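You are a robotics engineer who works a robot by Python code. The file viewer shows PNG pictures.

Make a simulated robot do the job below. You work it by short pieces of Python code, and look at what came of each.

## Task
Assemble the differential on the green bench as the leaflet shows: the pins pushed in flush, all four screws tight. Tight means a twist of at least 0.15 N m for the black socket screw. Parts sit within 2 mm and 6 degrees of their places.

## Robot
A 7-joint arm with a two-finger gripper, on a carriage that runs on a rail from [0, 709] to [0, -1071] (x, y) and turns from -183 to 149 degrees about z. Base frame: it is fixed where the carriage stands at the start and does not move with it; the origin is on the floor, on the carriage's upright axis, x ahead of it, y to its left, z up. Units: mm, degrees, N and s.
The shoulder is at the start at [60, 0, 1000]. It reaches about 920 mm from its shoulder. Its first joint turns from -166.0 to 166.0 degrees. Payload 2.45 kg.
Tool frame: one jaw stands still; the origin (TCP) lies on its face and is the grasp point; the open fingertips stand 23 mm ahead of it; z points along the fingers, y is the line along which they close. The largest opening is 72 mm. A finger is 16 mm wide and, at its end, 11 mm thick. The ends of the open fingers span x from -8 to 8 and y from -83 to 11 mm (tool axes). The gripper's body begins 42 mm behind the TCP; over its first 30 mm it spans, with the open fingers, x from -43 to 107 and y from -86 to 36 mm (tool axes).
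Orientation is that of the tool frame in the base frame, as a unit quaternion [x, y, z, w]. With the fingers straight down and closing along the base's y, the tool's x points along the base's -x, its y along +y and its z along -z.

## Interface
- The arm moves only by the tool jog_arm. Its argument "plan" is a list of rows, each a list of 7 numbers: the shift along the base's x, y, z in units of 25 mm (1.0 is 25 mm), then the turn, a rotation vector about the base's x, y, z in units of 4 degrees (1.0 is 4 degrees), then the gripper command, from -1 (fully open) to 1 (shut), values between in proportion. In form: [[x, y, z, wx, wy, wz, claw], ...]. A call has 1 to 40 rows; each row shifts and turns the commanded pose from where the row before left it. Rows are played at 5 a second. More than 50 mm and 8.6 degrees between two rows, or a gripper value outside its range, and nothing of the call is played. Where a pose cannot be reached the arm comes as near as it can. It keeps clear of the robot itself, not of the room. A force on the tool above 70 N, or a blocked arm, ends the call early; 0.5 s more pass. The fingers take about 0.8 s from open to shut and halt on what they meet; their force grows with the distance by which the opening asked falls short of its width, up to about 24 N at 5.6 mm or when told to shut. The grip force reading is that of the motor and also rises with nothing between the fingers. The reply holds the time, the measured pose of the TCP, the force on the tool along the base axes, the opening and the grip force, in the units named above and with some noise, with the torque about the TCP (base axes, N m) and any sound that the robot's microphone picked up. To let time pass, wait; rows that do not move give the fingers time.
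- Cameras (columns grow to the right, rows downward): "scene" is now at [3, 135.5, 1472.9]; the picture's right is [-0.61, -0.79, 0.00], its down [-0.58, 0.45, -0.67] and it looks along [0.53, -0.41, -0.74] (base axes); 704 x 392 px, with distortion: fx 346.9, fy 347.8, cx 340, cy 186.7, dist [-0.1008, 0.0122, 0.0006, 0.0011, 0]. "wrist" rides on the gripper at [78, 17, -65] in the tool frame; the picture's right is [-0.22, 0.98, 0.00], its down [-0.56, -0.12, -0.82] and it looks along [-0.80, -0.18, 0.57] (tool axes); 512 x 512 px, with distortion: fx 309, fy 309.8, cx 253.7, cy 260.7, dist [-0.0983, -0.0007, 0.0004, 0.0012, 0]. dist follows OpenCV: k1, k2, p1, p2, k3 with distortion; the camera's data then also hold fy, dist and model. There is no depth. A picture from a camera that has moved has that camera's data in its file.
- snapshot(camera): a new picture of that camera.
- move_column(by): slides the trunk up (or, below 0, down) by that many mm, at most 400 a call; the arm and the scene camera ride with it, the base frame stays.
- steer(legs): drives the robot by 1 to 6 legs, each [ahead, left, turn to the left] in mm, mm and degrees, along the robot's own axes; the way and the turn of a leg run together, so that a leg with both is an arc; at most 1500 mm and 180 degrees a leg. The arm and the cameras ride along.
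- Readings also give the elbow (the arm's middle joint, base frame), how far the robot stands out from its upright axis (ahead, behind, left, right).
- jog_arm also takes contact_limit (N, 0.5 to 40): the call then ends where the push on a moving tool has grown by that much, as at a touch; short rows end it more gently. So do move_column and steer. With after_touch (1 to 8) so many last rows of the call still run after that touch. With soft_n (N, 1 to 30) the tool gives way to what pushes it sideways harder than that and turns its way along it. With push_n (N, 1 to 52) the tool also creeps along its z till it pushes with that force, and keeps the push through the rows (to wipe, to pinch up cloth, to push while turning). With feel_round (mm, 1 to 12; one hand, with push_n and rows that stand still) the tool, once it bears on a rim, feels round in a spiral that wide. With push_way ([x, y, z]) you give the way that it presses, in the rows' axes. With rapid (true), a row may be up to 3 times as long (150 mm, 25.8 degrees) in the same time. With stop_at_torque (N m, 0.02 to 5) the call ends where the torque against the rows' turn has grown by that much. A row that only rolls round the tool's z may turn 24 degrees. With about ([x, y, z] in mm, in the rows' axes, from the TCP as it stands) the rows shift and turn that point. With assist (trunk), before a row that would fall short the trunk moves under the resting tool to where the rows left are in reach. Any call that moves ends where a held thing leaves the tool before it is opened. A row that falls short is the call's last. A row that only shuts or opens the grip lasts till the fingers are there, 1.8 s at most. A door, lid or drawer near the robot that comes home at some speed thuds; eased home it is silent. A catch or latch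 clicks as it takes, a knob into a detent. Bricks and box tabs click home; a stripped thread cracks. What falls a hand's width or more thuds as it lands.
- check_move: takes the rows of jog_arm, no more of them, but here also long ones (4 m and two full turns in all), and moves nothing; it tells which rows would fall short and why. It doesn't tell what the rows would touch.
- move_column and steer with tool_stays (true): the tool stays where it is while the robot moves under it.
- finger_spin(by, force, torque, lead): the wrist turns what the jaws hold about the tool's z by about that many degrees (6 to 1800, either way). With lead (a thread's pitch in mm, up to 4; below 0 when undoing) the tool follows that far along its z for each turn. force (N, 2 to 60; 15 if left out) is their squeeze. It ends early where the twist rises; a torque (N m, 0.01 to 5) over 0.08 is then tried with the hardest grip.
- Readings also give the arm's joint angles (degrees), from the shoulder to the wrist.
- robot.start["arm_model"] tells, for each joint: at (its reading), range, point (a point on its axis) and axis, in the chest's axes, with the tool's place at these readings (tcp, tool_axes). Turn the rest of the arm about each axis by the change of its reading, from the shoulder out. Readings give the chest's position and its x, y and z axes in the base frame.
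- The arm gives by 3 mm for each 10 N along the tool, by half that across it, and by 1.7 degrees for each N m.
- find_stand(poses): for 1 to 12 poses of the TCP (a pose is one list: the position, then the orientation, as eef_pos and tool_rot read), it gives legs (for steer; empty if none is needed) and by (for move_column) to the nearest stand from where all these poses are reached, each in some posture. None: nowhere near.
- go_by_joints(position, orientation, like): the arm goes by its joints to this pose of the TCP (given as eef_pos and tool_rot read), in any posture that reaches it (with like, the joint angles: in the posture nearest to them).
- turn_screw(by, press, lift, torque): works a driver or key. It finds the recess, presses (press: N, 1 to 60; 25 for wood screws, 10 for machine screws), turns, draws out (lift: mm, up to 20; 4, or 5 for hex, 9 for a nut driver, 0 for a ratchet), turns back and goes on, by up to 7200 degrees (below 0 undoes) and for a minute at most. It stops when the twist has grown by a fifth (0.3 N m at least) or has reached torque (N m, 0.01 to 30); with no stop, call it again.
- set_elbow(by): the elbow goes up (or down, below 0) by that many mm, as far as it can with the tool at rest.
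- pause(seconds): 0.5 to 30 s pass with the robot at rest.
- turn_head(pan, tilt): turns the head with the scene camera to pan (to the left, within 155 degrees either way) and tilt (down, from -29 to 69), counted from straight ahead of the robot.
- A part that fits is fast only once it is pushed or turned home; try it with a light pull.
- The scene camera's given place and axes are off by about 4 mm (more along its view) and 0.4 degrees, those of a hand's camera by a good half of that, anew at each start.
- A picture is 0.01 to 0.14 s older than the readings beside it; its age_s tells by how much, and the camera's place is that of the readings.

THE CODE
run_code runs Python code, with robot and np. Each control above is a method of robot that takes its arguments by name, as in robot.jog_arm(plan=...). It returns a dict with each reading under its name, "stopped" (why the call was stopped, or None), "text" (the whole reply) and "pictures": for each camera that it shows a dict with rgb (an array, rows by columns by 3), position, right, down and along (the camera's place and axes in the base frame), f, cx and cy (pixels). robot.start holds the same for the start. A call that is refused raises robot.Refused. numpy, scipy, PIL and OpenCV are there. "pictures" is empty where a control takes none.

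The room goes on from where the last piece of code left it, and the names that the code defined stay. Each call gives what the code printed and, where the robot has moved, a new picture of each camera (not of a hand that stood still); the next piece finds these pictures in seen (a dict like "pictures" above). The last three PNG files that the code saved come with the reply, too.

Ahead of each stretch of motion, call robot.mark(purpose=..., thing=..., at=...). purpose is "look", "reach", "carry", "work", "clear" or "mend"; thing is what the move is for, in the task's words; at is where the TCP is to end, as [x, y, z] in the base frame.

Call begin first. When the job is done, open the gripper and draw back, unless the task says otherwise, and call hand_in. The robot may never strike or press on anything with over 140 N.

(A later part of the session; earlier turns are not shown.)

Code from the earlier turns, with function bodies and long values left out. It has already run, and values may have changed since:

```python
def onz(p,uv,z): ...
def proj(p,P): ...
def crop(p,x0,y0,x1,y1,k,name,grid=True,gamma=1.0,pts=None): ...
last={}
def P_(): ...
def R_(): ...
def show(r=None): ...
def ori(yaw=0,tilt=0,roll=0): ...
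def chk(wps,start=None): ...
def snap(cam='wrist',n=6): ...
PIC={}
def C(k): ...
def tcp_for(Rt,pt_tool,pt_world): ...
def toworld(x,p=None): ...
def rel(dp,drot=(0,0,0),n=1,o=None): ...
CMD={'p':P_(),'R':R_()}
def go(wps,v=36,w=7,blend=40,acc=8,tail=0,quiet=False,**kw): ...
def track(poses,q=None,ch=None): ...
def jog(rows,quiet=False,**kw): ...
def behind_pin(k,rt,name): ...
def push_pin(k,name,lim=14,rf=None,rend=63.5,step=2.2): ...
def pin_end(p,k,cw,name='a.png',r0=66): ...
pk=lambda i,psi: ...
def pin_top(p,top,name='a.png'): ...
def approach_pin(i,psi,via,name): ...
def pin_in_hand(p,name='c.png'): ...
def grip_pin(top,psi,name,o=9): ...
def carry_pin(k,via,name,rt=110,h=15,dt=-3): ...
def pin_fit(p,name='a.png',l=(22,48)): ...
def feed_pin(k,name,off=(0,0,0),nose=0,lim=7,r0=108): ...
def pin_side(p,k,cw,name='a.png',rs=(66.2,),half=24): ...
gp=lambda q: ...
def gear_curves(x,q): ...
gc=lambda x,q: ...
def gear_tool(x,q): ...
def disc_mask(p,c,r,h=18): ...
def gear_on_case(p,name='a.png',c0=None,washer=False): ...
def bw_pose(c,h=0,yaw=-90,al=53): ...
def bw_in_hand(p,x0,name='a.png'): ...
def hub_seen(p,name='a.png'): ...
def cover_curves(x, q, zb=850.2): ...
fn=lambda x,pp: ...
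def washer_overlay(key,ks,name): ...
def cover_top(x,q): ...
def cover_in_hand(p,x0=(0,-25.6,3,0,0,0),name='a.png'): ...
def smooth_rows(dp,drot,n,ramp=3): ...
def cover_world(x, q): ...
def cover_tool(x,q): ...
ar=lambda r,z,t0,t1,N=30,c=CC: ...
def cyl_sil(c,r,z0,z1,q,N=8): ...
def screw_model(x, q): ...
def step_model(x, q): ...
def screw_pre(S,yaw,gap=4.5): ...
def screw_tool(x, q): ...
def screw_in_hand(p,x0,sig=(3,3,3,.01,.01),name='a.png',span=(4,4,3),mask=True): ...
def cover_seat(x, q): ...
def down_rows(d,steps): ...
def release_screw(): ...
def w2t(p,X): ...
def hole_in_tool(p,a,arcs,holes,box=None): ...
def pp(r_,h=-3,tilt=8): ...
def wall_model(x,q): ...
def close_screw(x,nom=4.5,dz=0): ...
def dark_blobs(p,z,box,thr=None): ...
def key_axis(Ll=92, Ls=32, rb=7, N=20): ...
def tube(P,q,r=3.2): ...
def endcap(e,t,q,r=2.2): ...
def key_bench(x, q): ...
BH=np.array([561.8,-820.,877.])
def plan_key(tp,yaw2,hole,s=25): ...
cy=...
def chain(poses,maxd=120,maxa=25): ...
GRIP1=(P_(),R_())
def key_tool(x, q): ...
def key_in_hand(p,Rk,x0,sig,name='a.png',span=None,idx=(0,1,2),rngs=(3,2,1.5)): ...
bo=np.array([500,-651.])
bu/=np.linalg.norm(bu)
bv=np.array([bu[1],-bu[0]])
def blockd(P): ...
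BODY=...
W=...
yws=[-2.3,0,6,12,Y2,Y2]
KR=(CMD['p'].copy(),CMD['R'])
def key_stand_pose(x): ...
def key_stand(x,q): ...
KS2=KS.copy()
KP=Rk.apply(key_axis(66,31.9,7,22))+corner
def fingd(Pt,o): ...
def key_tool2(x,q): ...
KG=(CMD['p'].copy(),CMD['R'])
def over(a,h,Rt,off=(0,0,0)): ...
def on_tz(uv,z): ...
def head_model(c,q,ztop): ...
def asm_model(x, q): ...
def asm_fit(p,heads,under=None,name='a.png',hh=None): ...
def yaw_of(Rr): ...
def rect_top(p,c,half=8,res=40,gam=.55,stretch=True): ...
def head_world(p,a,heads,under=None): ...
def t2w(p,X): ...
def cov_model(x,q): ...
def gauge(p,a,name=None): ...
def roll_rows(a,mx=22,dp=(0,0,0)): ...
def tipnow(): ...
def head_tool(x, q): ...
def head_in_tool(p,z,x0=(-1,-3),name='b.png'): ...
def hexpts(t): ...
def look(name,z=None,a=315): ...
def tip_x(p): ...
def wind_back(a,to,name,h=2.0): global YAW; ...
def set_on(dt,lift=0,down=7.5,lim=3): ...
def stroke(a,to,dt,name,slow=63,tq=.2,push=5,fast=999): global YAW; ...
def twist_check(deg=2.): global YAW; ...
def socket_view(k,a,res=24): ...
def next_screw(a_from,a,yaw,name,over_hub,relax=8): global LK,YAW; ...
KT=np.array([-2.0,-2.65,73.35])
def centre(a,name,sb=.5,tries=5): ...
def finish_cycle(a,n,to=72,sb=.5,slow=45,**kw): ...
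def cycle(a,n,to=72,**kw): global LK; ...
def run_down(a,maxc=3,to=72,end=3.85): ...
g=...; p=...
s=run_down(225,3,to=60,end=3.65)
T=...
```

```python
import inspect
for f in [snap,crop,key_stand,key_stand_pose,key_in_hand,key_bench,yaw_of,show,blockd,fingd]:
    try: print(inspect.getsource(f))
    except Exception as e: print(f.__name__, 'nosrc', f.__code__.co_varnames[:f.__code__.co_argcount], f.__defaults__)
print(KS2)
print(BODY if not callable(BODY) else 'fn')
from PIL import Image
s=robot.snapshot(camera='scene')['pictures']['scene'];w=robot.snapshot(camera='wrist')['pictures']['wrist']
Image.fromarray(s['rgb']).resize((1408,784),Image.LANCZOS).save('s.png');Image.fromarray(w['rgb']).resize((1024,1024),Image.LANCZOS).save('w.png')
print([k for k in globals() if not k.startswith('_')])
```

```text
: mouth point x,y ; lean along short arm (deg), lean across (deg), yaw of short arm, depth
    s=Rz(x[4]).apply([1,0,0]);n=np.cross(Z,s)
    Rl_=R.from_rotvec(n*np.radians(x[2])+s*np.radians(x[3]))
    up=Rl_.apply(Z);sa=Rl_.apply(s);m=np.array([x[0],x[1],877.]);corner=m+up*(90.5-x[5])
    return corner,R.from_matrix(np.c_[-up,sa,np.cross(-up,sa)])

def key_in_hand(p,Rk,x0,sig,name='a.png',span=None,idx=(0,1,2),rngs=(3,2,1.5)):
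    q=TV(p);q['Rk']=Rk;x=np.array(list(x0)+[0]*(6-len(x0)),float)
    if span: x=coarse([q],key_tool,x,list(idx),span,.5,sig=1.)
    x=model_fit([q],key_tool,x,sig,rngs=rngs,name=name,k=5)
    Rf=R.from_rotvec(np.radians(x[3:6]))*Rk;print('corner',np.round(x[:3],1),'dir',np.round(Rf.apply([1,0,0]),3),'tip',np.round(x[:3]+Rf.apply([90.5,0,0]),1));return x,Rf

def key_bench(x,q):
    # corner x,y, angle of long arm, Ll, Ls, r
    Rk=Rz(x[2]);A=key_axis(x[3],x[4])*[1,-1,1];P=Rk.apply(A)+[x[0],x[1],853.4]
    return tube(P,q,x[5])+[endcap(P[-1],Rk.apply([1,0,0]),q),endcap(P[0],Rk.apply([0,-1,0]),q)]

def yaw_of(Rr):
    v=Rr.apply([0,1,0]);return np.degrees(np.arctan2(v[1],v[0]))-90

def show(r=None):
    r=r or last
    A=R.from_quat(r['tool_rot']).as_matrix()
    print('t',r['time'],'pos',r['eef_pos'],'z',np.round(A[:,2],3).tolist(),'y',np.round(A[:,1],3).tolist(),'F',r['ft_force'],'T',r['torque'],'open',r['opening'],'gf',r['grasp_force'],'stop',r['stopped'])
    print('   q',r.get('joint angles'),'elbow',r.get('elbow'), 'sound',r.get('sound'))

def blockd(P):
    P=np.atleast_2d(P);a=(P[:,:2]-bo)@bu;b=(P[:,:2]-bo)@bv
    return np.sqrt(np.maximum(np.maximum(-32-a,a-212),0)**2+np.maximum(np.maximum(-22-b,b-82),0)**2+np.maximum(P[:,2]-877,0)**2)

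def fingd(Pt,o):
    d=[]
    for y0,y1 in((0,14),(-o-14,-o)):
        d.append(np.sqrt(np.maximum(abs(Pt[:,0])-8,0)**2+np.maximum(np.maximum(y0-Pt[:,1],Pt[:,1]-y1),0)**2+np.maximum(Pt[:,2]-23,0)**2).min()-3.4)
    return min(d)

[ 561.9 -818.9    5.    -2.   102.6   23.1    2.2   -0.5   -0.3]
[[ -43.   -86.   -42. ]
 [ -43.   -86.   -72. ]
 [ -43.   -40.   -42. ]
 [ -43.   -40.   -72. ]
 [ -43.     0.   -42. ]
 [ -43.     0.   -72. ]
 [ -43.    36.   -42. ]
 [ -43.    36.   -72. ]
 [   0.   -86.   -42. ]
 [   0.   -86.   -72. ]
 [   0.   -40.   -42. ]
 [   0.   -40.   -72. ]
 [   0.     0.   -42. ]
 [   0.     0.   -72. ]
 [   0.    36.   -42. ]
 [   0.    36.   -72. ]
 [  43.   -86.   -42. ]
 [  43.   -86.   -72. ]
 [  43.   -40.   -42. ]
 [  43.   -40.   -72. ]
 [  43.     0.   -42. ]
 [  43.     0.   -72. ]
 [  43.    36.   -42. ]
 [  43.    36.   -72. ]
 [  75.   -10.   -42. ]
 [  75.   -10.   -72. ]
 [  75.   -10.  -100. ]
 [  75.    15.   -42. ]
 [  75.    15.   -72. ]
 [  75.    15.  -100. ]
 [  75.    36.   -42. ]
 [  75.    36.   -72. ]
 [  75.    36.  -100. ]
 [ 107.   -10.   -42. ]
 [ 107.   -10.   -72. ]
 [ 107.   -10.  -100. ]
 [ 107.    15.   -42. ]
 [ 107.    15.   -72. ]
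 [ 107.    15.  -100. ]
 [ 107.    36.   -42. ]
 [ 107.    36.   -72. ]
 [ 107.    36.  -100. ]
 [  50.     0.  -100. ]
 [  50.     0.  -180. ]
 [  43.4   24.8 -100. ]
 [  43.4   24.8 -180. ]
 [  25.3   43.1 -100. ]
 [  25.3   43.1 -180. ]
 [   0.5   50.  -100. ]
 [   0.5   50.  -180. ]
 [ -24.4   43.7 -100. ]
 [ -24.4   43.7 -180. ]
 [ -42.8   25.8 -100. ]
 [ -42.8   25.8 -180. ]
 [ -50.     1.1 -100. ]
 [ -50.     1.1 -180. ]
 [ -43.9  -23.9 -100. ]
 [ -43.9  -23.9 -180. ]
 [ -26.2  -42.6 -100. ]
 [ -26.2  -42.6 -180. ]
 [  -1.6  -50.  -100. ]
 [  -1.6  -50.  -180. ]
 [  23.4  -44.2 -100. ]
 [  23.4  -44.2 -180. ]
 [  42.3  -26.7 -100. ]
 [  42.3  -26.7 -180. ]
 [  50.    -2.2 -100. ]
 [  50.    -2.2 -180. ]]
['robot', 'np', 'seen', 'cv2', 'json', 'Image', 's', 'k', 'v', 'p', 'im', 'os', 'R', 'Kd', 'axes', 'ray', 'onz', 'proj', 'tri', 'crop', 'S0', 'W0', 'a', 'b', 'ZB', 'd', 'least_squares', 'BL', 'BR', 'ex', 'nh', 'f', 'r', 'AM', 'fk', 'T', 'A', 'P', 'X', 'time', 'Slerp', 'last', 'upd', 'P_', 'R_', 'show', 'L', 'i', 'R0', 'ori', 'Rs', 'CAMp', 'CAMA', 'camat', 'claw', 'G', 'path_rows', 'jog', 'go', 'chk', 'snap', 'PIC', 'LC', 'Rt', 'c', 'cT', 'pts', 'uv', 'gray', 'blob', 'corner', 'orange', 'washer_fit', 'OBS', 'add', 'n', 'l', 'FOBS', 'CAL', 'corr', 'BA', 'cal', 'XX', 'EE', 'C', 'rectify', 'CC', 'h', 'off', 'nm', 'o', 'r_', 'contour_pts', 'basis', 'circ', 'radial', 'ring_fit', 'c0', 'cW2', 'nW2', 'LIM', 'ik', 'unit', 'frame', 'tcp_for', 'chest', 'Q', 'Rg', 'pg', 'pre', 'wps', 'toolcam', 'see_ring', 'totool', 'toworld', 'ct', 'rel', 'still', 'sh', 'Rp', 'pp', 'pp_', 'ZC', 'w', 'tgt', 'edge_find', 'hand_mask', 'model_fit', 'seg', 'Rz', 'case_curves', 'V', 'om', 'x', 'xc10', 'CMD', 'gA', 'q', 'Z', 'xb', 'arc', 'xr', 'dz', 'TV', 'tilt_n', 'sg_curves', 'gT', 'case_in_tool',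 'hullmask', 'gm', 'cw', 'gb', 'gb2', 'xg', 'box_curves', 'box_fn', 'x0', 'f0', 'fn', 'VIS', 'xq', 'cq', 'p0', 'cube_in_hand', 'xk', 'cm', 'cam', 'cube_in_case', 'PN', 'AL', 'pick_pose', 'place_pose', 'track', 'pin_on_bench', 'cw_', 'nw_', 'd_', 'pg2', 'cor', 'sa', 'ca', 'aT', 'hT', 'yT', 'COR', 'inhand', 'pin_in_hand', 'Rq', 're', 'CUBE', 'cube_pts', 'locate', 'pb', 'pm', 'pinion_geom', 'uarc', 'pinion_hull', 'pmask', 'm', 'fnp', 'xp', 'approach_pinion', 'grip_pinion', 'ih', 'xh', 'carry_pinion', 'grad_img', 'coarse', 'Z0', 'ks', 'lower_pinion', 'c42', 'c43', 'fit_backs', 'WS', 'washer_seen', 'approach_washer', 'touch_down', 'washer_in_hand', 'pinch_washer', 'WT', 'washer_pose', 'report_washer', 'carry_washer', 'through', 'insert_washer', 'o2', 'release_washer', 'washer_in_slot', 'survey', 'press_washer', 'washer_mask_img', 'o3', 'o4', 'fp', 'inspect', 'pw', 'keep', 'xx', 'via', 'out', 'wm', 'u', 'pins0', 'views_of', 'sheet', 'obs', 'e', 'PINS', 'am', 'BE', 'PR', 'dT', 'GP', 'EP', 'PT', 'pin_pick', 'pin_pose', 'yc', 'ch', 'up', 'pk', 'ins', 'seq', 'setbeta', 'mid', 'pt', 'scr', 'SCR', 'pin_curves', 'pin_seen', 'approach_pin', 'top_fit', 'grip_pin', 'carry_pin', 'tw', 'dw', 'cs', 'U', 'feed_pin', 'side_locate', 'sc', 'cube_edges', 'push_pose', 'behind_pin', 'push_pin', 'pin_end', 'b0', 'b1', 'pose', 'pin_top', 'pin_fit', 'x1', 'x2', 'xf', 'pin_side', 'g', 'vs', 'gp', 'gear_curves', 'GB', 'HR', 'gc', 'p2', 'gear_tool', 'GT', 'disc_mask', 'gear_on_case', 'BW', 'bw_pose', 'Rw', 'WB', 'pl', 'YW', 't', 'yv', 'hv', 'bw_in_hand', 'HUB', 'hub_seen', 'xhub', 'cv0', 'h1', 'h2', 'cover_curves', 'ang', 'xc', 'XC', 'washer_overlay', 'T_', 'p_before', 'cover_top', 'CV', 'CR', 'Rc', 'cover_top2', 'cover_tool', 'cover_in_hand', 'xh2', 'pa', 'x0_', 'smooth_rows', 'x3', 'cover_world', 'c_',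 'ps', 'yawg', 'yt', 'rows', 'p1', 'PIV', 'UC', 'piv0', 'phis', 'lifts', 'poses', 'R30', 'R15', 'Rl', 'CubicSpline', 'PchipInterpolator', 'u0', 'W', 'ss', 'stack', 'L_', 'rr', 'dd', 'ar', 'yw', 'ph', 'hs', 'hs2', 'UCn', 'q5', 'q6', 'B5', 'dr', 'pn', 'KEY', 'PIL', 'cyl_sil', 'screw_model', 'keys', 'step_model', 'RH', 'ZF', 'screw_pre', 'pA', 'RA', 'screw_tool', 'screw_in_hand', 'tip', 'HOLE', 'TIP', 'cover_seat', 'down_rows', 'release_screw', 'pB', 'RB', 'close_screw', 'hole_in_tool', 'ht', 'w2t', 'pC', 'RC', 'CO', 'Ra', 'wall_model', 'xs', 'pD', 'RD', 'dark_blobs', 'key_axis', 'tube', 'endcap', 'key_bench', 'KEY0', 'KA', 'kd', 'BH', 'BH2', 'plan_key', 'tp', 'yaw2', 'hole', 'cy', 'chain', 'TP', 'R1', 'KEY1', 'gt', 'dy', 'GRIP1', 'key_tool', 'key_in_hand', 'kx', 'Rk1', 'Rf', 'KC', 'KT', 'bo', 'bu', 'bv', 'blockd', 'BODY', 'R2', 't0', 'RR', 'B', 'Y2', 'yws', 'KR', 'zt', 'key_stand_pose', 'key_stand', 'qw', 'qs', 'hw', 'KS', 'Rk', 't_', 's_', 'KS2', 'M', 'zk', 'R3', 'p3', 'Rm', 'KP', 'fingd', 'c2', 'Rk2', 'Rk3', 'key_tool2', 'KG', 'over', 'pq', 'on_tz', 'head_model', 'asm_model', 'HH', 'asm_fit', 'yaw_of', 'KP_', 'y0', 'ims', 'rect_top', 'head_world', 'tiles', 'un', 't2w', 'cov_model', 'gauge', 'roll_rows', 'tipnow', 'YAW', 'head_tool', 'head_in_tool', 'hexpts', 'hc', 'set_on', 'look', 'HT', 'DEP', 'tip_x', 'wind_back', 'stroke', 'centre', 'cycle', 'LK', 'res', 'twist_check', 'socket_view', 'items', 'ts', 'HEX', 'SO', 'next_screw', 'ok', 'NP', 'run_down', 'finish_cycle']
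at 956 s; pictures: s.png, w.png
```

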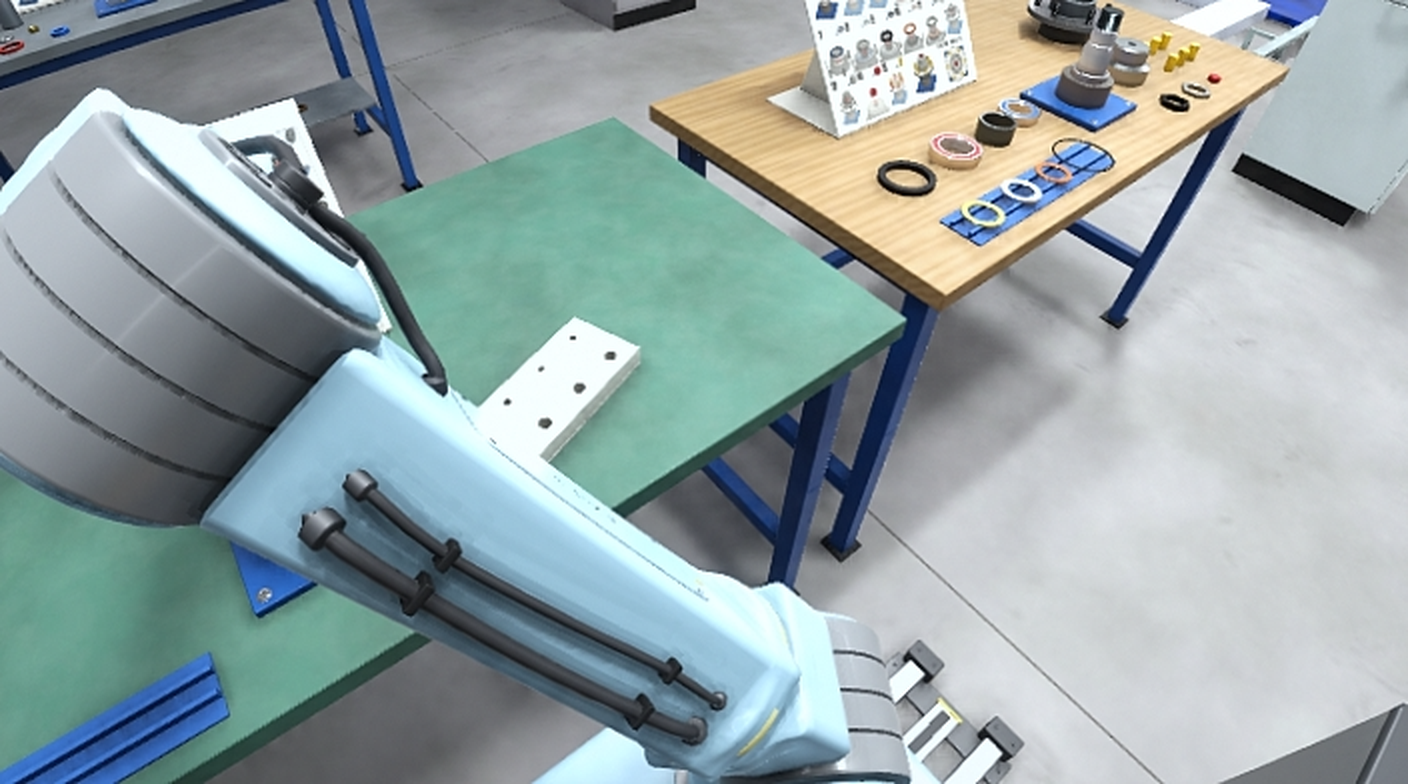

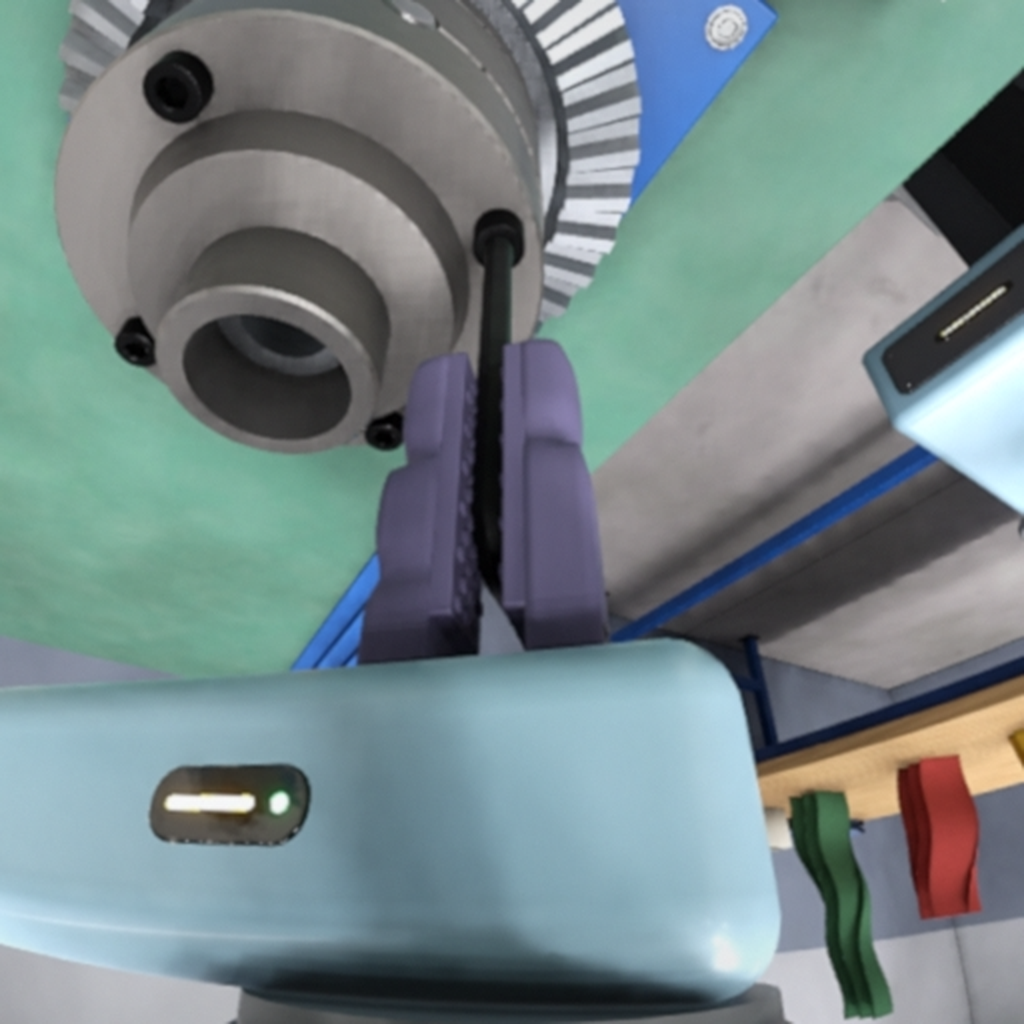

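```python
Rv=ori(103)
pH=tcp_for(Rv,KT,BH+[0,0,10])
print(pH,KR[0],yaw_of(KR[1]),KP,KG if 'KG' in globals() else None)
R2_=KR[1];z2=R2_.apply([0,0,1])
seq=[(CMD['p']+[0,0,14],ori(141)),(pH+[0,40,40],Rv),(pH,Rv),(pH-[0,0,28],Rv),(pH+[0,0,30],Rv),(KR[0]-z2*45+[0,0,15],R2_),(KR[0],R2_),(KR[0]+[0,0,35],R2_),(GRIP1[0]+[0,20,40],GRIP1[1]),(GRIP1[0],GRIP1[1])]
q=track(seq)
print(robot.check_move(plan=chain(seq))['text'])
```

```text
[ 559.4 -820.4  960.4] [ 541.4 -821.5  927.7] 14.0 [[ 551.4 -782.7  941.3]
 [ 552.4 -787.2  941.7]
 [ 553.4 -791.6  942.1]
 [ 554.4 -796.1  942.5]
 [ 555.4 -800.5  942.9]
 [ 556.4 -805.   943.3]
 [ 556.8 -806.9  943.5]
 [ 557.3 -809.   943.3]
 [ 557.8 -811.   942.5]
 [ 558.2 -812.6  941.1]
 [ 558.5 -813.8  939.3]
 [ 558.7 -814.3  937.1]
 [ 558.8 -814.4  935.1]
 [ 558.9 -814.6  932.4]
 [ 559.1 -814.8  929.7]
 [ 559.2 -815.   927. ]
 [ 559.4 -815.3  924.3]
 [ 559.5 -815.5  921.6]
 [ 559.7 -815.7  918.9]
 [ 559.8 -815.9  916.2]
 [ 560.  -816.1  913.5]
 [ 560.1 -816.3  910.8]
 [ 560.2 -816.5  908.1]
 [ 560.4 -816.7  905.4]
 [ 560.5 -816.9  902.7]
 [ 560.7 -817.1  900. ]
 [ 560.8 -817.3  897.3]
 [ 561.  -817.5  894.6]
 [ 561.1 -817.8  891.9]
 [ 561.2 -818.   889.2]
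 [ 561.4 -818.2  886.5]
 [ 561.5 -818.4  883.8]
 [ 561.7 -818.6  881.1]
 [ 561.8 -818.8  878.4]] (array([ 554.7, -814.9,  926.4]), Rotation.from_matrix(array([[ 0.2, -1. ,  0.1],
                            [-1. , -0.2, -0.1],
                            [ 0.1, -0. , -1. ]])))
[ 519. -541. 1058.] [ -54.   29.  -50.   98. -134.  -77.   57.] err 0.0 elbow [ 211. -540. 1346.] wrist [ 519. -541. 1239.]
[ 559. -780. 1000.] [ -21.   34.  -44.   99. -134.  -69.   63.] err 0.0 elbow [ 303. -636. 1323.] wrist [ 559. -780. 1182.]
[ 559. -820.  960.] [ -13.   37.  -39.  100. -135.  -63.   56.] err 0.0 elbow [ 327. -662. 1308.] wrist [ 559. -820. 1142.]
[ 559. -820.  932.] [ -12.   39.  -37.  101. -135.  -58.   54.] err 0.0 elbow [ 338. -666. 1298.] wrist [ 559. -820. 1114.]
[ 559. -820.  990.] [ -11.   34.  -37.   98. -139.  -66.   61.] err 0.0 elbow [ 310. -672. 1322.] wrist [ 559. -820. 1172.]
[ 507. -830.  970.] [ 16.  22. -15. 135. -50. -49.  43.] err 0.0 elbow [ 239. -761. 1363.] wrist [ 368. -865. 1082.]
[ 541. -822.  928.] [ 14.  31. -12. 131. -41. -51.  38.] err 0.0 elbow [ 289. -767. 1332.] wrist [ 403. -856. 1040.]
[ 541. -822.  963.] [ 15.  26. -12. 130. -48. -46.  43.] err 0.0 elbow [ 260. -761. 1352.] wrist [ 403. -856. 1075.]
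[ 605. -933.  912.] [  -6.   77.  -75.   59.  -90. -129.  172.] err 23.8 elbow [ 459. -698. 1083.] wrist [ 693. -925. 1062.]
[ 605. -953.  872.] [  -2.   81.  -73.   56.  -90. -127.  172.] err 22.0 elbow [ 463. -720. 1058.] wrist [ 696. -946. 1022.]
would fall short: row 18, 19 (row 18: joint 7 at its end (1 is at the shoulder); short by 16.0 mm and 11.0 degrees; another posture of the arm reaches the last pose; with assist the robot looks for a place from which the rows are in reach)
at 956 s; pictures: scene, wrist
```

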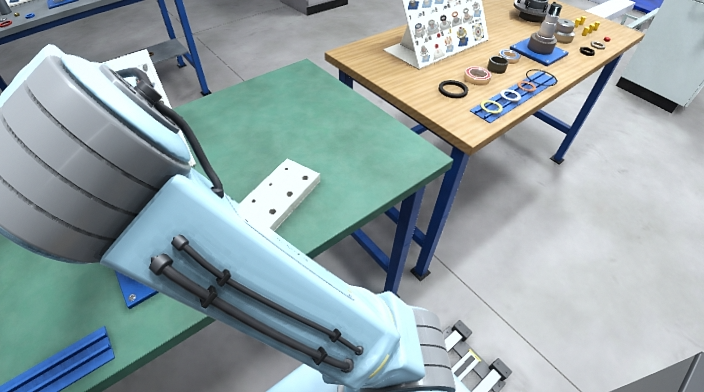

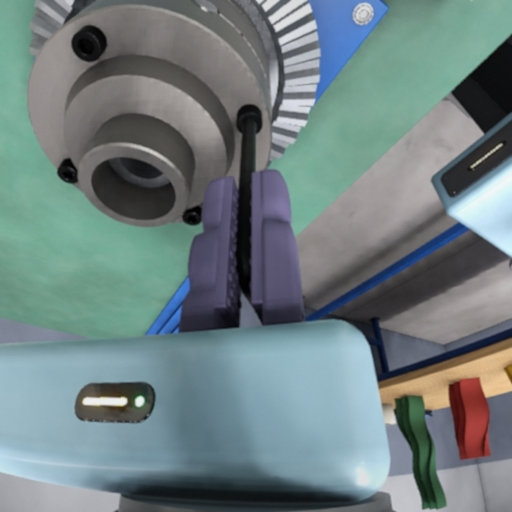

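```python
print('cy',cy,'yws',yws if len(np.atleast_1d(yws))<40 else len(yws),'KT then', 'bo',bo,bu,bv)
print([ (j['range']) for j in robot.start['arm_model']['joints']] if 'joints' in robot.start['arm_model'] else robot.start['arm_model'])
KT2=np.array([46.4,-3.2,60.7])
def seq_for(ys,yend=-2.3,ymid=None):
    Rv=ori(ys);pH=tcp_for(Rv,KT,BH+[0,0,10]);y2=ys-90;R2_=ori(y2,52);z2=R2_.apply([0,0,1])
    pg=tcp_for(R2_,KT2,BH+[0,0,-23])
    s=[(CMD['p']+[0,0,14],ori(141)),(pH+[0,40,40],Rv),(pH-[0,0,28],Rv),(pH+[0,0,35],Rv),(pg-z2*45+[0,0,15],R2_),(pg,R2_)]
    ym=(y2+yend)/2 if ymid is None else ymid
    for (tip,tl),yw in zip(W[::-1][1:],[y2,y2*.8+ym*.2,ym,(ym+yend)/2,yend]):
        Rr=ori(yw,tl);s.append((tcp_for(Rr,KT2,tip),Rr))
    s.append((GRIP1[0],ori(yend,-38)))
    return s
for ys,ye,ym in [(103,-2.3,None),(95,-2.3,None),(88,-2.3,None),(88,-2.3,-15),(80,-2.3,-15),(75,-2.3,-20),(70,-2.3,-25)]:
    rows=chain(seq_for(ys,ye,ym))
    print(ys,ye,ym,len(rows),robot.check_move(plan=rows)['text'])
```

```text
cy -830 yws [-2.3, 0, 6, 12, 14, 14] KT then bo [ 500. -651.] [ 0.3 -0.9] [-0.9 -0.3]
{'at': [89.19, 7.35, 11.81, 99.24, -27.14, 87.48, -102.59], 'range': [[-164.0, 164.0], [-84.0, 118.0], [-147.0, 147.0], [2.0, 147.0], [-164.0, 164.0], [-164.0, 164.0], [-172.0, 172.0]], 'point': [[60.0, 0.0, -168.4], [60.0, 0.0, 0.0], [60.2, -15.6, 120.8], [69.1, -89.0, 397.7], [92.8, -196.7, 405.1], [140.2, -402.7, 342.7], [140.3, -402.7, 272.7]], 'axis': [[0.0, 0.0, -1.0], [0.9999, 0.0141, 0.0], [0.0018, -0.1279, 0.9918], [0.9759, 0.2167, 0.0262], [0.2152, -0.9347, -0.2829], [0.8451, -0.1892, -0.5], [0.0001, -0.0002, -1.0]], 'slides': [False, False, False, False, False, False, False], 'tcp': [140.3, -402.7, 161.1], 'tool_axes': [[-1.0, 0.0004, -0.0001], [0.0004, 1.0, -0.0002], [0.0001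, -0.0002, -1.0]]}
103 -2.3 None 20 would fall short: row 19, 20 (row 19: joint 7 at its end (1 is at the shoulder); short by 36.0 mm and 12.0 degrees; another posture of the arm reaches the last pose; with assist the robot looks for a place from which the rows are in reach)
95 -2.3 None 20 every row is in reach
88 -2.3 None 20 every row is in reach
88 -2.3 -15 20 every row is in reach
80 -2.3 -15 20 every row is in reach
75 -2.3 -20 20 every row is in reach
70 -2.3 -25 20 every row is in reach
at 956 s; pictures: scene, wrist
```

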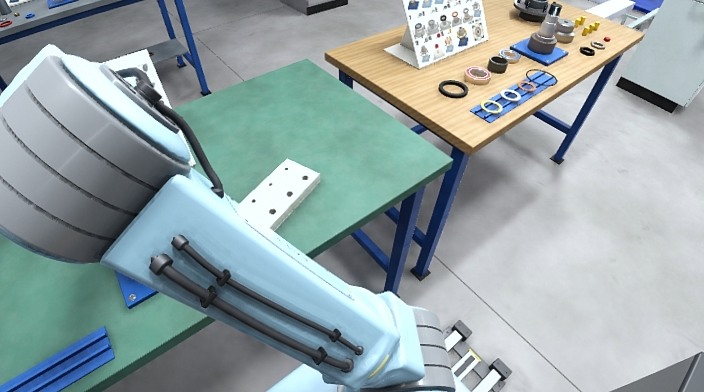

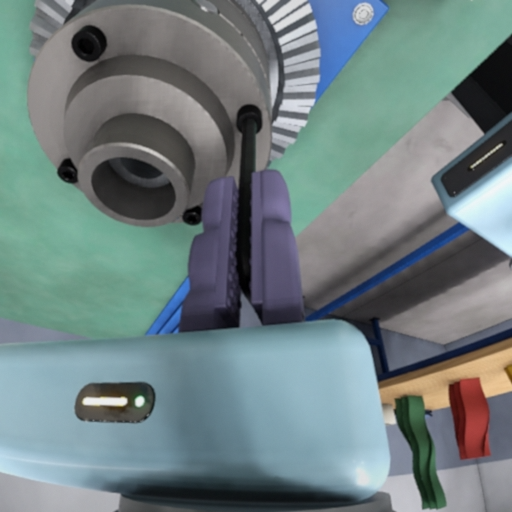

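```python
print(np.round(bu,3),np.round(bv,3))
print('corners',[np.round(bo+a*bu+b*bv,1) for a in(-32,212) for b in(-22,82)])
for ys in (104,98,95,92,88,80):
    y2=ys-90;R2_=ori(y2,52);z2=R2_.apply([0,0,1]);pg=tcp_for(R2_,KT2,BH+[0,0,-23])
    out=[]
    for p_ in (pg,pg-z2*20,pg-z2*45):
        B_=p_+R2_.apply(BODY);out.append((round(blockd(B_).min(),1),round(B_[:,2].min()-850.2,1)))
    print(ys,np.round(pg,1),out)
import matplotlib
```

```text
[ 0.3 -0.9] [-0.9 -0.3]
corners [array([ 509.6, -613.4]), array([ 412. , -649.2]), array([ 593.7, -842.5]), array([ 496. , -878.3])]
104 [ 542.3 -821.6  927.9] [(np.float64(21.4), np.float64(19.3)), (np.float64(40.8), np.float64(31.6)), (np.float64(65.5), np.float64(47.0))]
98 [ 542.3 -819.5  927.9] [(np.float64(18.8), np.float64(19.3)), (np.float64(37.0), np.float64(31.6)), (np.float64(61.1), np.float64(47.0))]
95 [ 542.3 -818.5  927.9] [(np.float64(18.0), np.float64(19.3)), (np.float64(35.1), np.float64(31.6)), (np.float64(58.7), np.float64(47.0))]
92 [ 542.4 -817.5  927.9] [(np.float64(17.7), np.float64(19.3)), (np.float64(33.4), np.float64(31.6)), (np.float64(55.8), np.float64(47.0))]
88 [ 542.7 -816.1  927.9] [(np.float64(12.9), np.float64(19.3)), (np.float64(27.9), np.float64(31.6)), (np.float64(50.0), np.float64(47.0))]
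80 [ 543.4 -813.5  927.9] [(np.float64(0.7), np.float64(19.3)), (np.float64(15.2), np.float64(31.6)), (np.float64(37.3), np.float64(47.0))]
Traceback (most recent call last):
  File "code296", line 9, in <module>
    import matplotlib
ModuleNotFoundError: No module named 'matplotlib'
at 956 s; pictures: none, as the robot has not moved
```

```python
robot.mark(purpose='clear',thing='black socket screw',at=(CMD['p']+[0,0,10]).tolist())
r=jog(rel((0,0,0),(0,0,9),n=2,o=0)+rel((0,0,4),o=0)+rel((0,0,6),o=0),about=CMD['R'].apply(KT).tolist())
p=snap(n=6);PIC['out225']=p;g,h=gauge(p,225);print('lifted',np.round(g,1),last['opening'],last['grasp_force'])
Image.fromarray(p['rgb']).resize((1024,1024),Image.LANCZOS).save('a.png')
if not r['stopped'] and g[2]>10 and np.linalg.norm(last['ft_force'])<4:
    YS=92;Rv=ori(YS);pH=tcp_for(Rv,KT,BH+[0,0,7])
    robot.mark(purpose='carry',thing='hex key',at=pH.tolist())
    wps=[(CMD['p']+[0,-12,14],None,0),(pH+[-4,45,45],ori(YS+4),0),(pH,Rv,0,14)]
    print(chk(wps))
    go(wps,v=34,tail=1)
    p=snap(n=6);PIC['overBH']=p
    uv=proj(C(p),np.array([BH,toworld(KT)])) if False else None
    crop(p,170,40,330,200,6,'b.png')
```

```text
t 957.7 pos [519.3, -541.5, 1053.8] z [0.004, 0.001, -1.0] y [-0.631, -0.775, -0.003] F [-0.2, 0.3, 0.7] T [-0.01, -0.01, -0.02] open 6.2 gf 23.4 stop None
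   q [-55.4, 29.8, -52.4, 98.2, -132.7, -76.2, 55.8] elbow [211.5, -533.5, 1343.7] sound None
   meas-cmd [-0.1 -0.2  0. ] [ 0.3 -0.1  0. ]
lifted [ 0.3 -0.7 14.1] 6.2 23.4
every row is in reach
t 961.3 pos [559.3, -819.6, 957.2] z [0.004, -0.001, -1.0] y [-0.999, -0.042, -0.004] F [0.9, -1.0, 0.3] T [0.01, 0.04, 0.01] open 6.2 gf 23.3 stop None
   q [-22.3, 43.8, -55.6, 100.0, -119.1, -69.5, 58.1] elbow [344.8, -615.7, 1280.6] sound None
   meas-cmd [-0.   0.3 -0.1] [-0.1 -0.2  0.4]
at 961 s; pictures: scene, wrist, a.png, b.png
```

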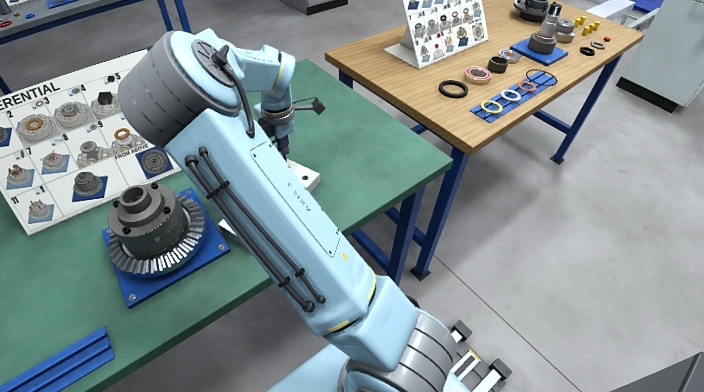

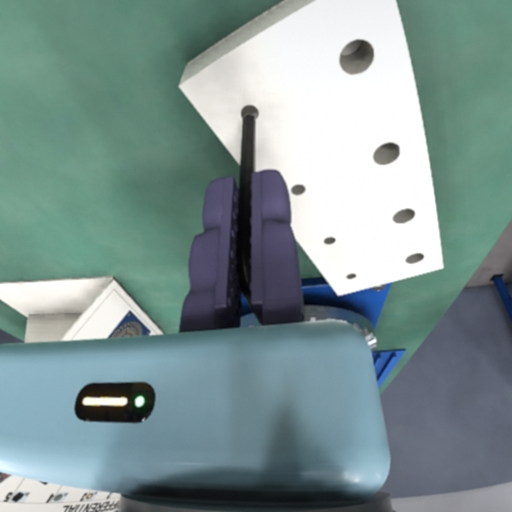

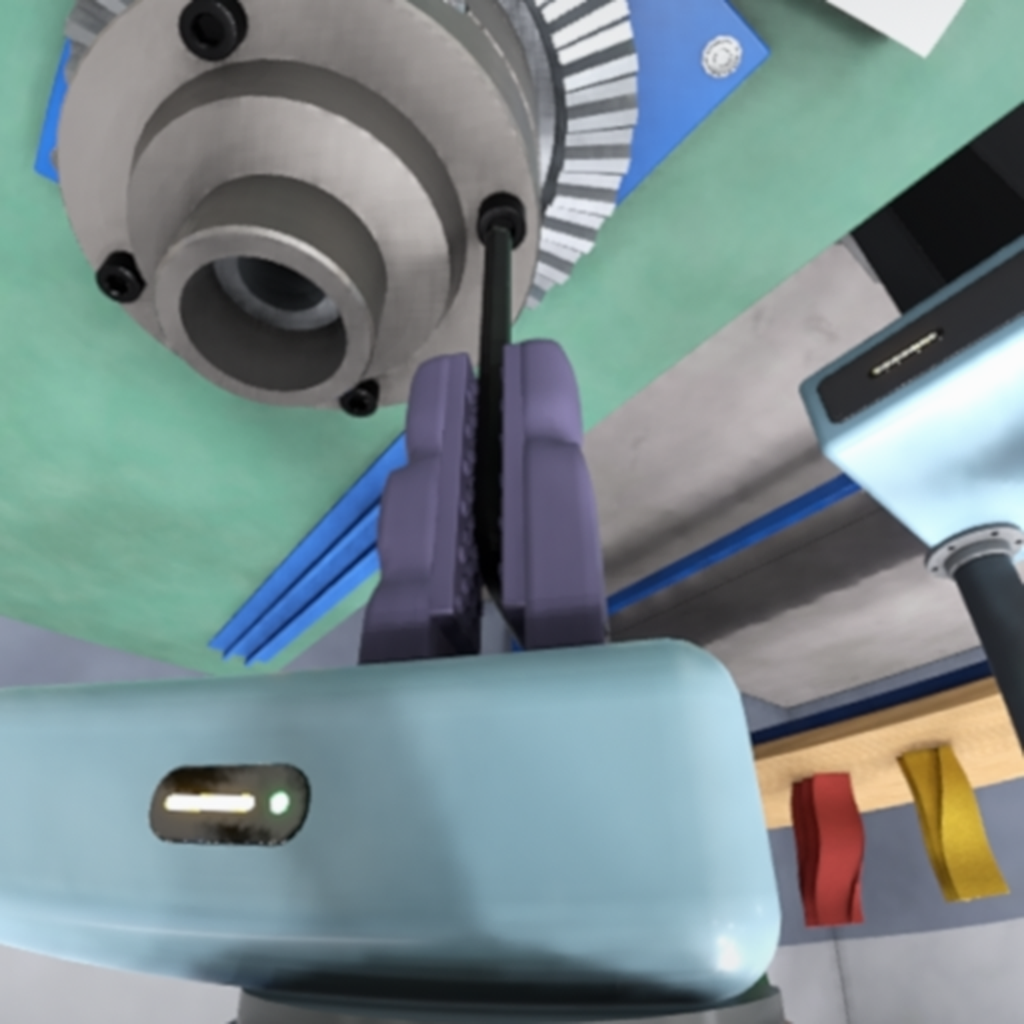

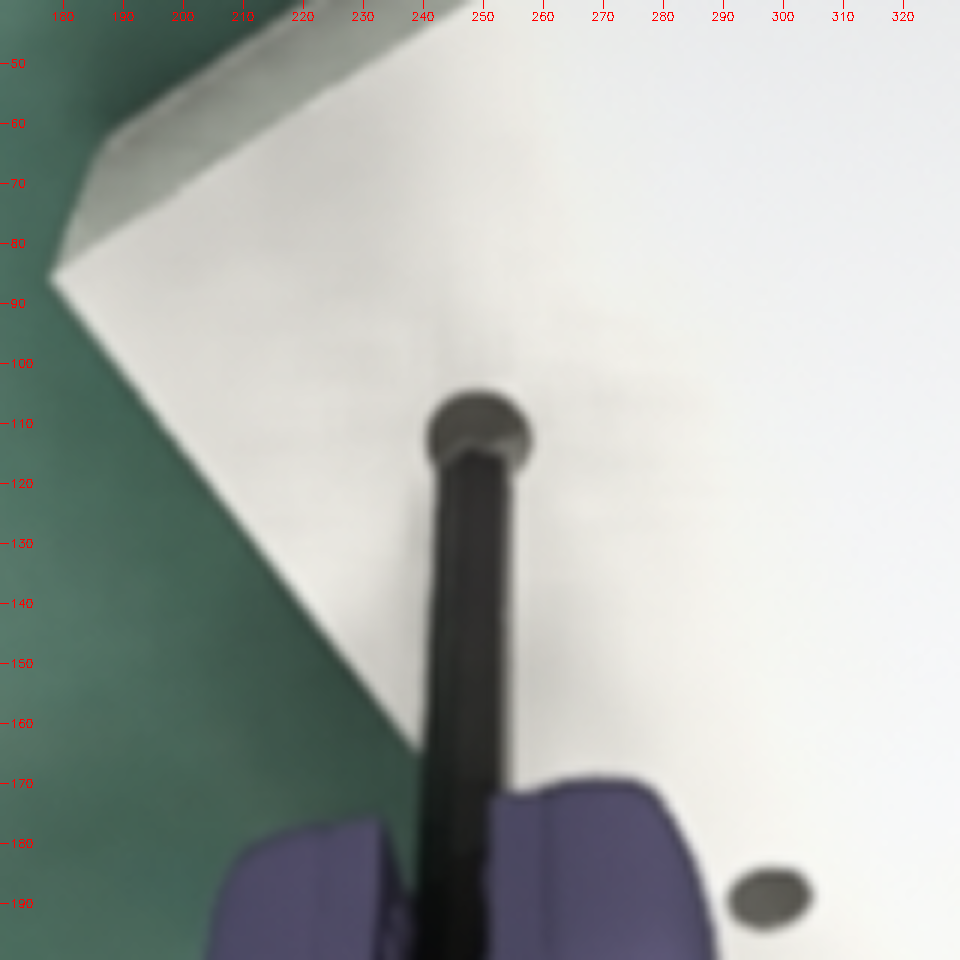

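```python
p=PIC['overBH'];c=C(p)
h=onz(c,np.array([249.3,112.8]),877) if onz.__code__.co_argcount==3 else onz(c,249.3,112.8,877)
tip=P_()+R_().apply(KT)
print('hole',h,'tip',tip, proj(c,np.array([tip,[tip[0],tip[1],877]])))
def seq2(ys,yend=-2.3,ymid=None):
    s=seq_for(ys,yend,ymid)[2:];return s
for ym in (None,-8,-15):
    print(ym,robot.check_move(plan=chain(seq2(92,-2.3,ym)))['text'])
q=track(seq2(92,-2.3,-8))
```

```text
hole [ 561.8 -818.3  877. ] tip [ 562.1 -819.7  883.9] [[248.1 117.3]
 [248.2 110.3]]
None every row is in reach
-8 every row is in reach
-15 every row is in reach
[ 559. -820.  932.] [ -21.   45.  -53.  101. -119.  -66.   56.] err 0.0 elbow [ 355. -621. 1272.] wrist [ 559. -820. 1114.]
[ 559. -820.  995.] [ -21.   39.  -53.   97. -125.  -72.   65.] err 0.0 elbow [ 325. -632. 1304.] wrist [ 559. -820. 1177.]
[ 507. -819.  971.] [ -4.  23. -30. 139. -33. -48.  43.] err 0.0 elbow [ 247. -708. 1364.] wrist [ 364. -824. 1083.]
[ 542. -817.  928.] [ -2.  32. -26. 134. -26. -52.  41.] err 0.0 elbow [ 302. -710. 1330.] wrist [ 399. -823. 1040.]
[ 542. -817.  965.] [ -1.  26. -25. 133. -33. -44.  43.] err 0.0 elbow [ 266. -712. 1353.] wrist [ 399. -823. 1077.]
[ 548. -823.  978.] [  0.  23. -23. 130. -42. -33.  47.] err 0.0 elbow [ 251. -715. 1362.] wrist [ 413. -823. 1100.]
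[ 575. -870.  991.] [ -13.   34.  -47.  105. -119.  -46.  140.] err 0.0 elbow [ 306. -670. 1326.] wrist [ 514. -861. 1162.]
[ 599. -933.  953.] [  -2.   60.  -55.   67. -111. -107.  172.] err 0.1 elbow [ 423. -716. 1186.] wrist [ 655. -938. 1125.]
[ 604. -953.  896.] [  -3.   79.  -74.   56.  -90. -129.  172.] err 22.2 elbow [ 461. -718. 1071.] wrist [ 694. -945. 1045.]
[ 605. -953.  872.] [  -2.   80.  -73.   56.  -90. -127.  172.] err 20.9 elbow [ 463. -721. 1058.] wrist [ 696. -946. 1022.]
at 961 s; pictures: scene, wrist
```

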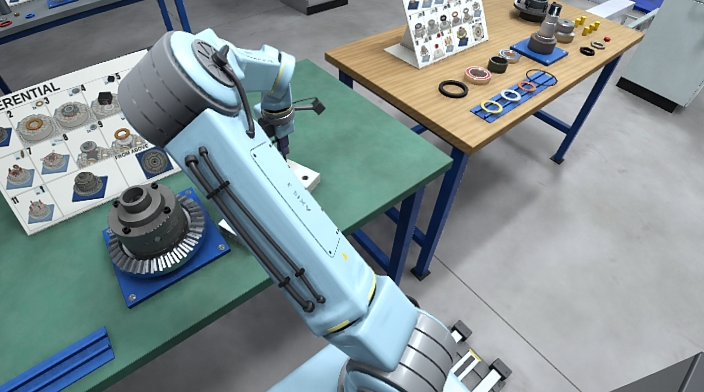

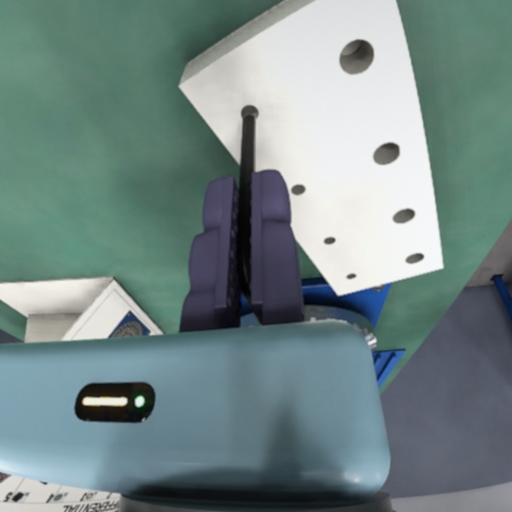

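```python
robot.mark(purpose='carry',thing='hex key',at=(CMD['p']+[-0.3,1.3,-30]).tolist())
d=np.array([h[0]-tip[0],h[1]-tip[1],0])+(P_()-CMD['p'])*[1,1,0]
r=jog(down_rows(d,[3,3,3,4,5,5,3,2,1.2,1,.8,.8]),contact_limit=2.5)
print('tip',toworld(KT))
p=snap(n=6);PIC['inBH']=p;crop(p,170,40,330,200,6,'b.png')
```

```text
t 962.5 pos [560.1, -817.6, 952.5] z [0.004, 0.002, -1.0] y [-0.999, -0.042, -0.004] F [-0.1, -0.1, 0.4] T [0.0, 0.02, 0.03] open 6.2 gf 23.1 stop stopped in row 4: the force on the tool changed by as much as was asked; the commanded pose now lies on the row's line, as far along as the tool got
   q [-22.4, 44.2, -55.3, 100.5, -118.8, -68.7, 57.6] elbow [346.7, -615.9, 1277.9] sound None
   meas-cmd [ 1.1  0.5 -0.1] [ 0.1 -0.2  0.4]
tip [ 562.9 -817.5  879.2]
at 963 s; pictures: scene, wrist, b.png
```

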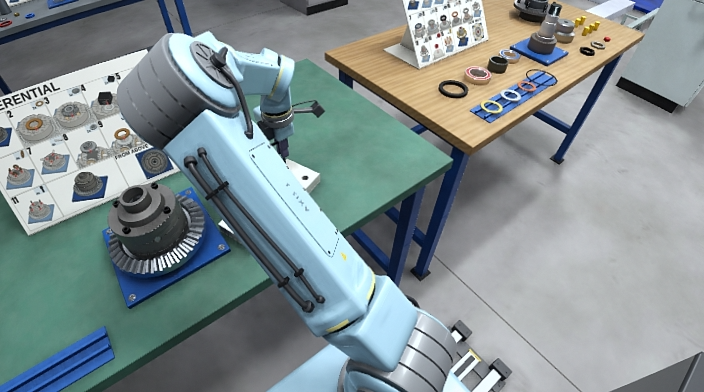

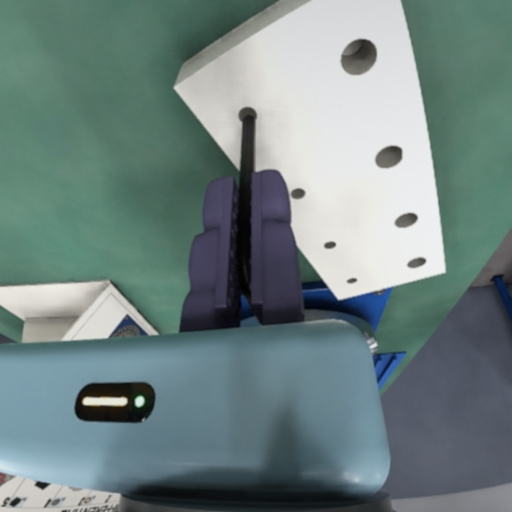

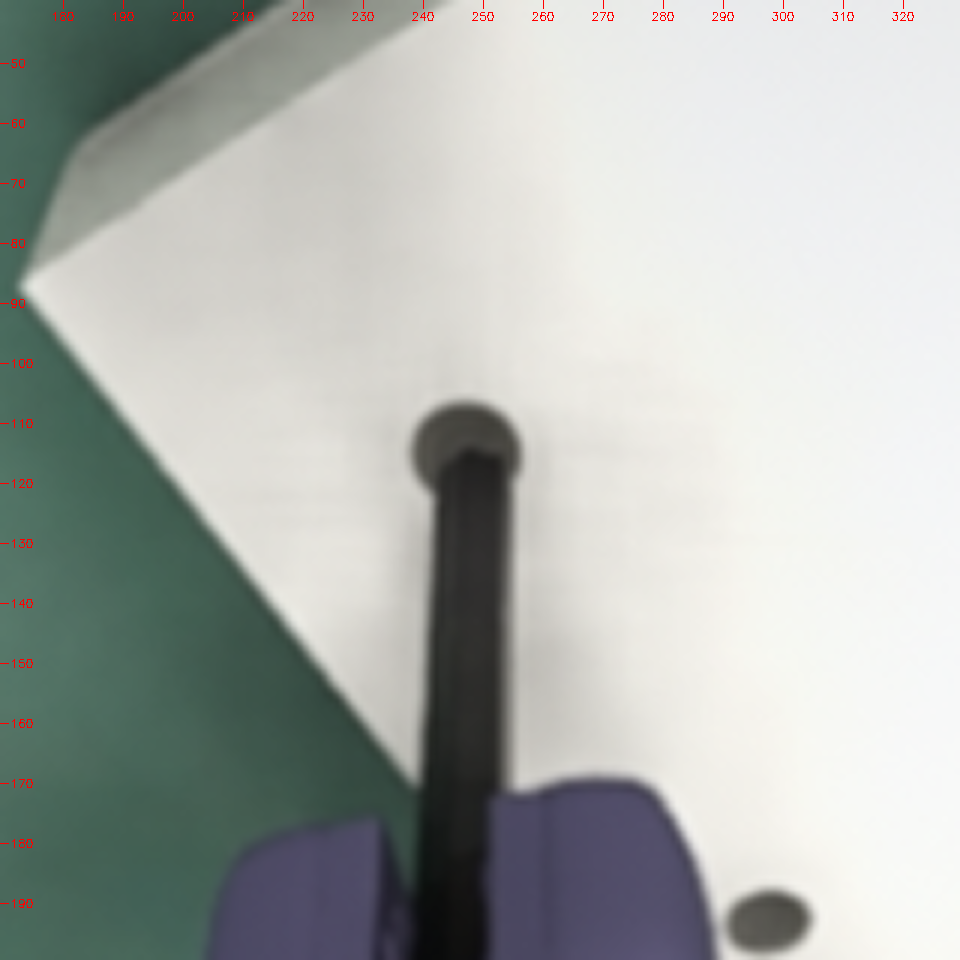

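```python
robot.mark(purpose='carry',thing='hex key',at=(CMD['p']+[0.2,-1.4,-24]).tolist())
r=jog(rel((0.2,-1.4,0),o=0)+down_rows((0,0,0),[1.5,2,3,4,5,4,2.5,1.5,1,1,.8,.8]),contact_limit=2.5)
print('tip',toworld(KT))
p=snap(n=6);PIC['inBH']=p;crop(p,170,40,330,200,6,'b.png')
```

```text
t 965.7 pos [559.5, -819.2, 927.8] z [0.004, -0.001, -1.0] y [-0.999, -0.042, -0.004] F [0.1, -1.1, -0.6] T [0.0, 0.0, -0.02] open 6.2 gf 23.1 stop stopped in row 13: the force on the tool changed by as much as was asked; the commanded pose now lies on the row's line, as far along as the tool got
   q [-21.3, 46.2, -53.9, 101.6, -117.4, -65.8, 54.7] elbow [357.7, -616.6, 1266.0] sound None
   meas-cmd [ 0.3  0.3 -0. ] [-0.1 -0.2  0.4]
tip [ 562.3 -819.3  854.5]
at 966 s; pictures: scene, wrist, b.png
```

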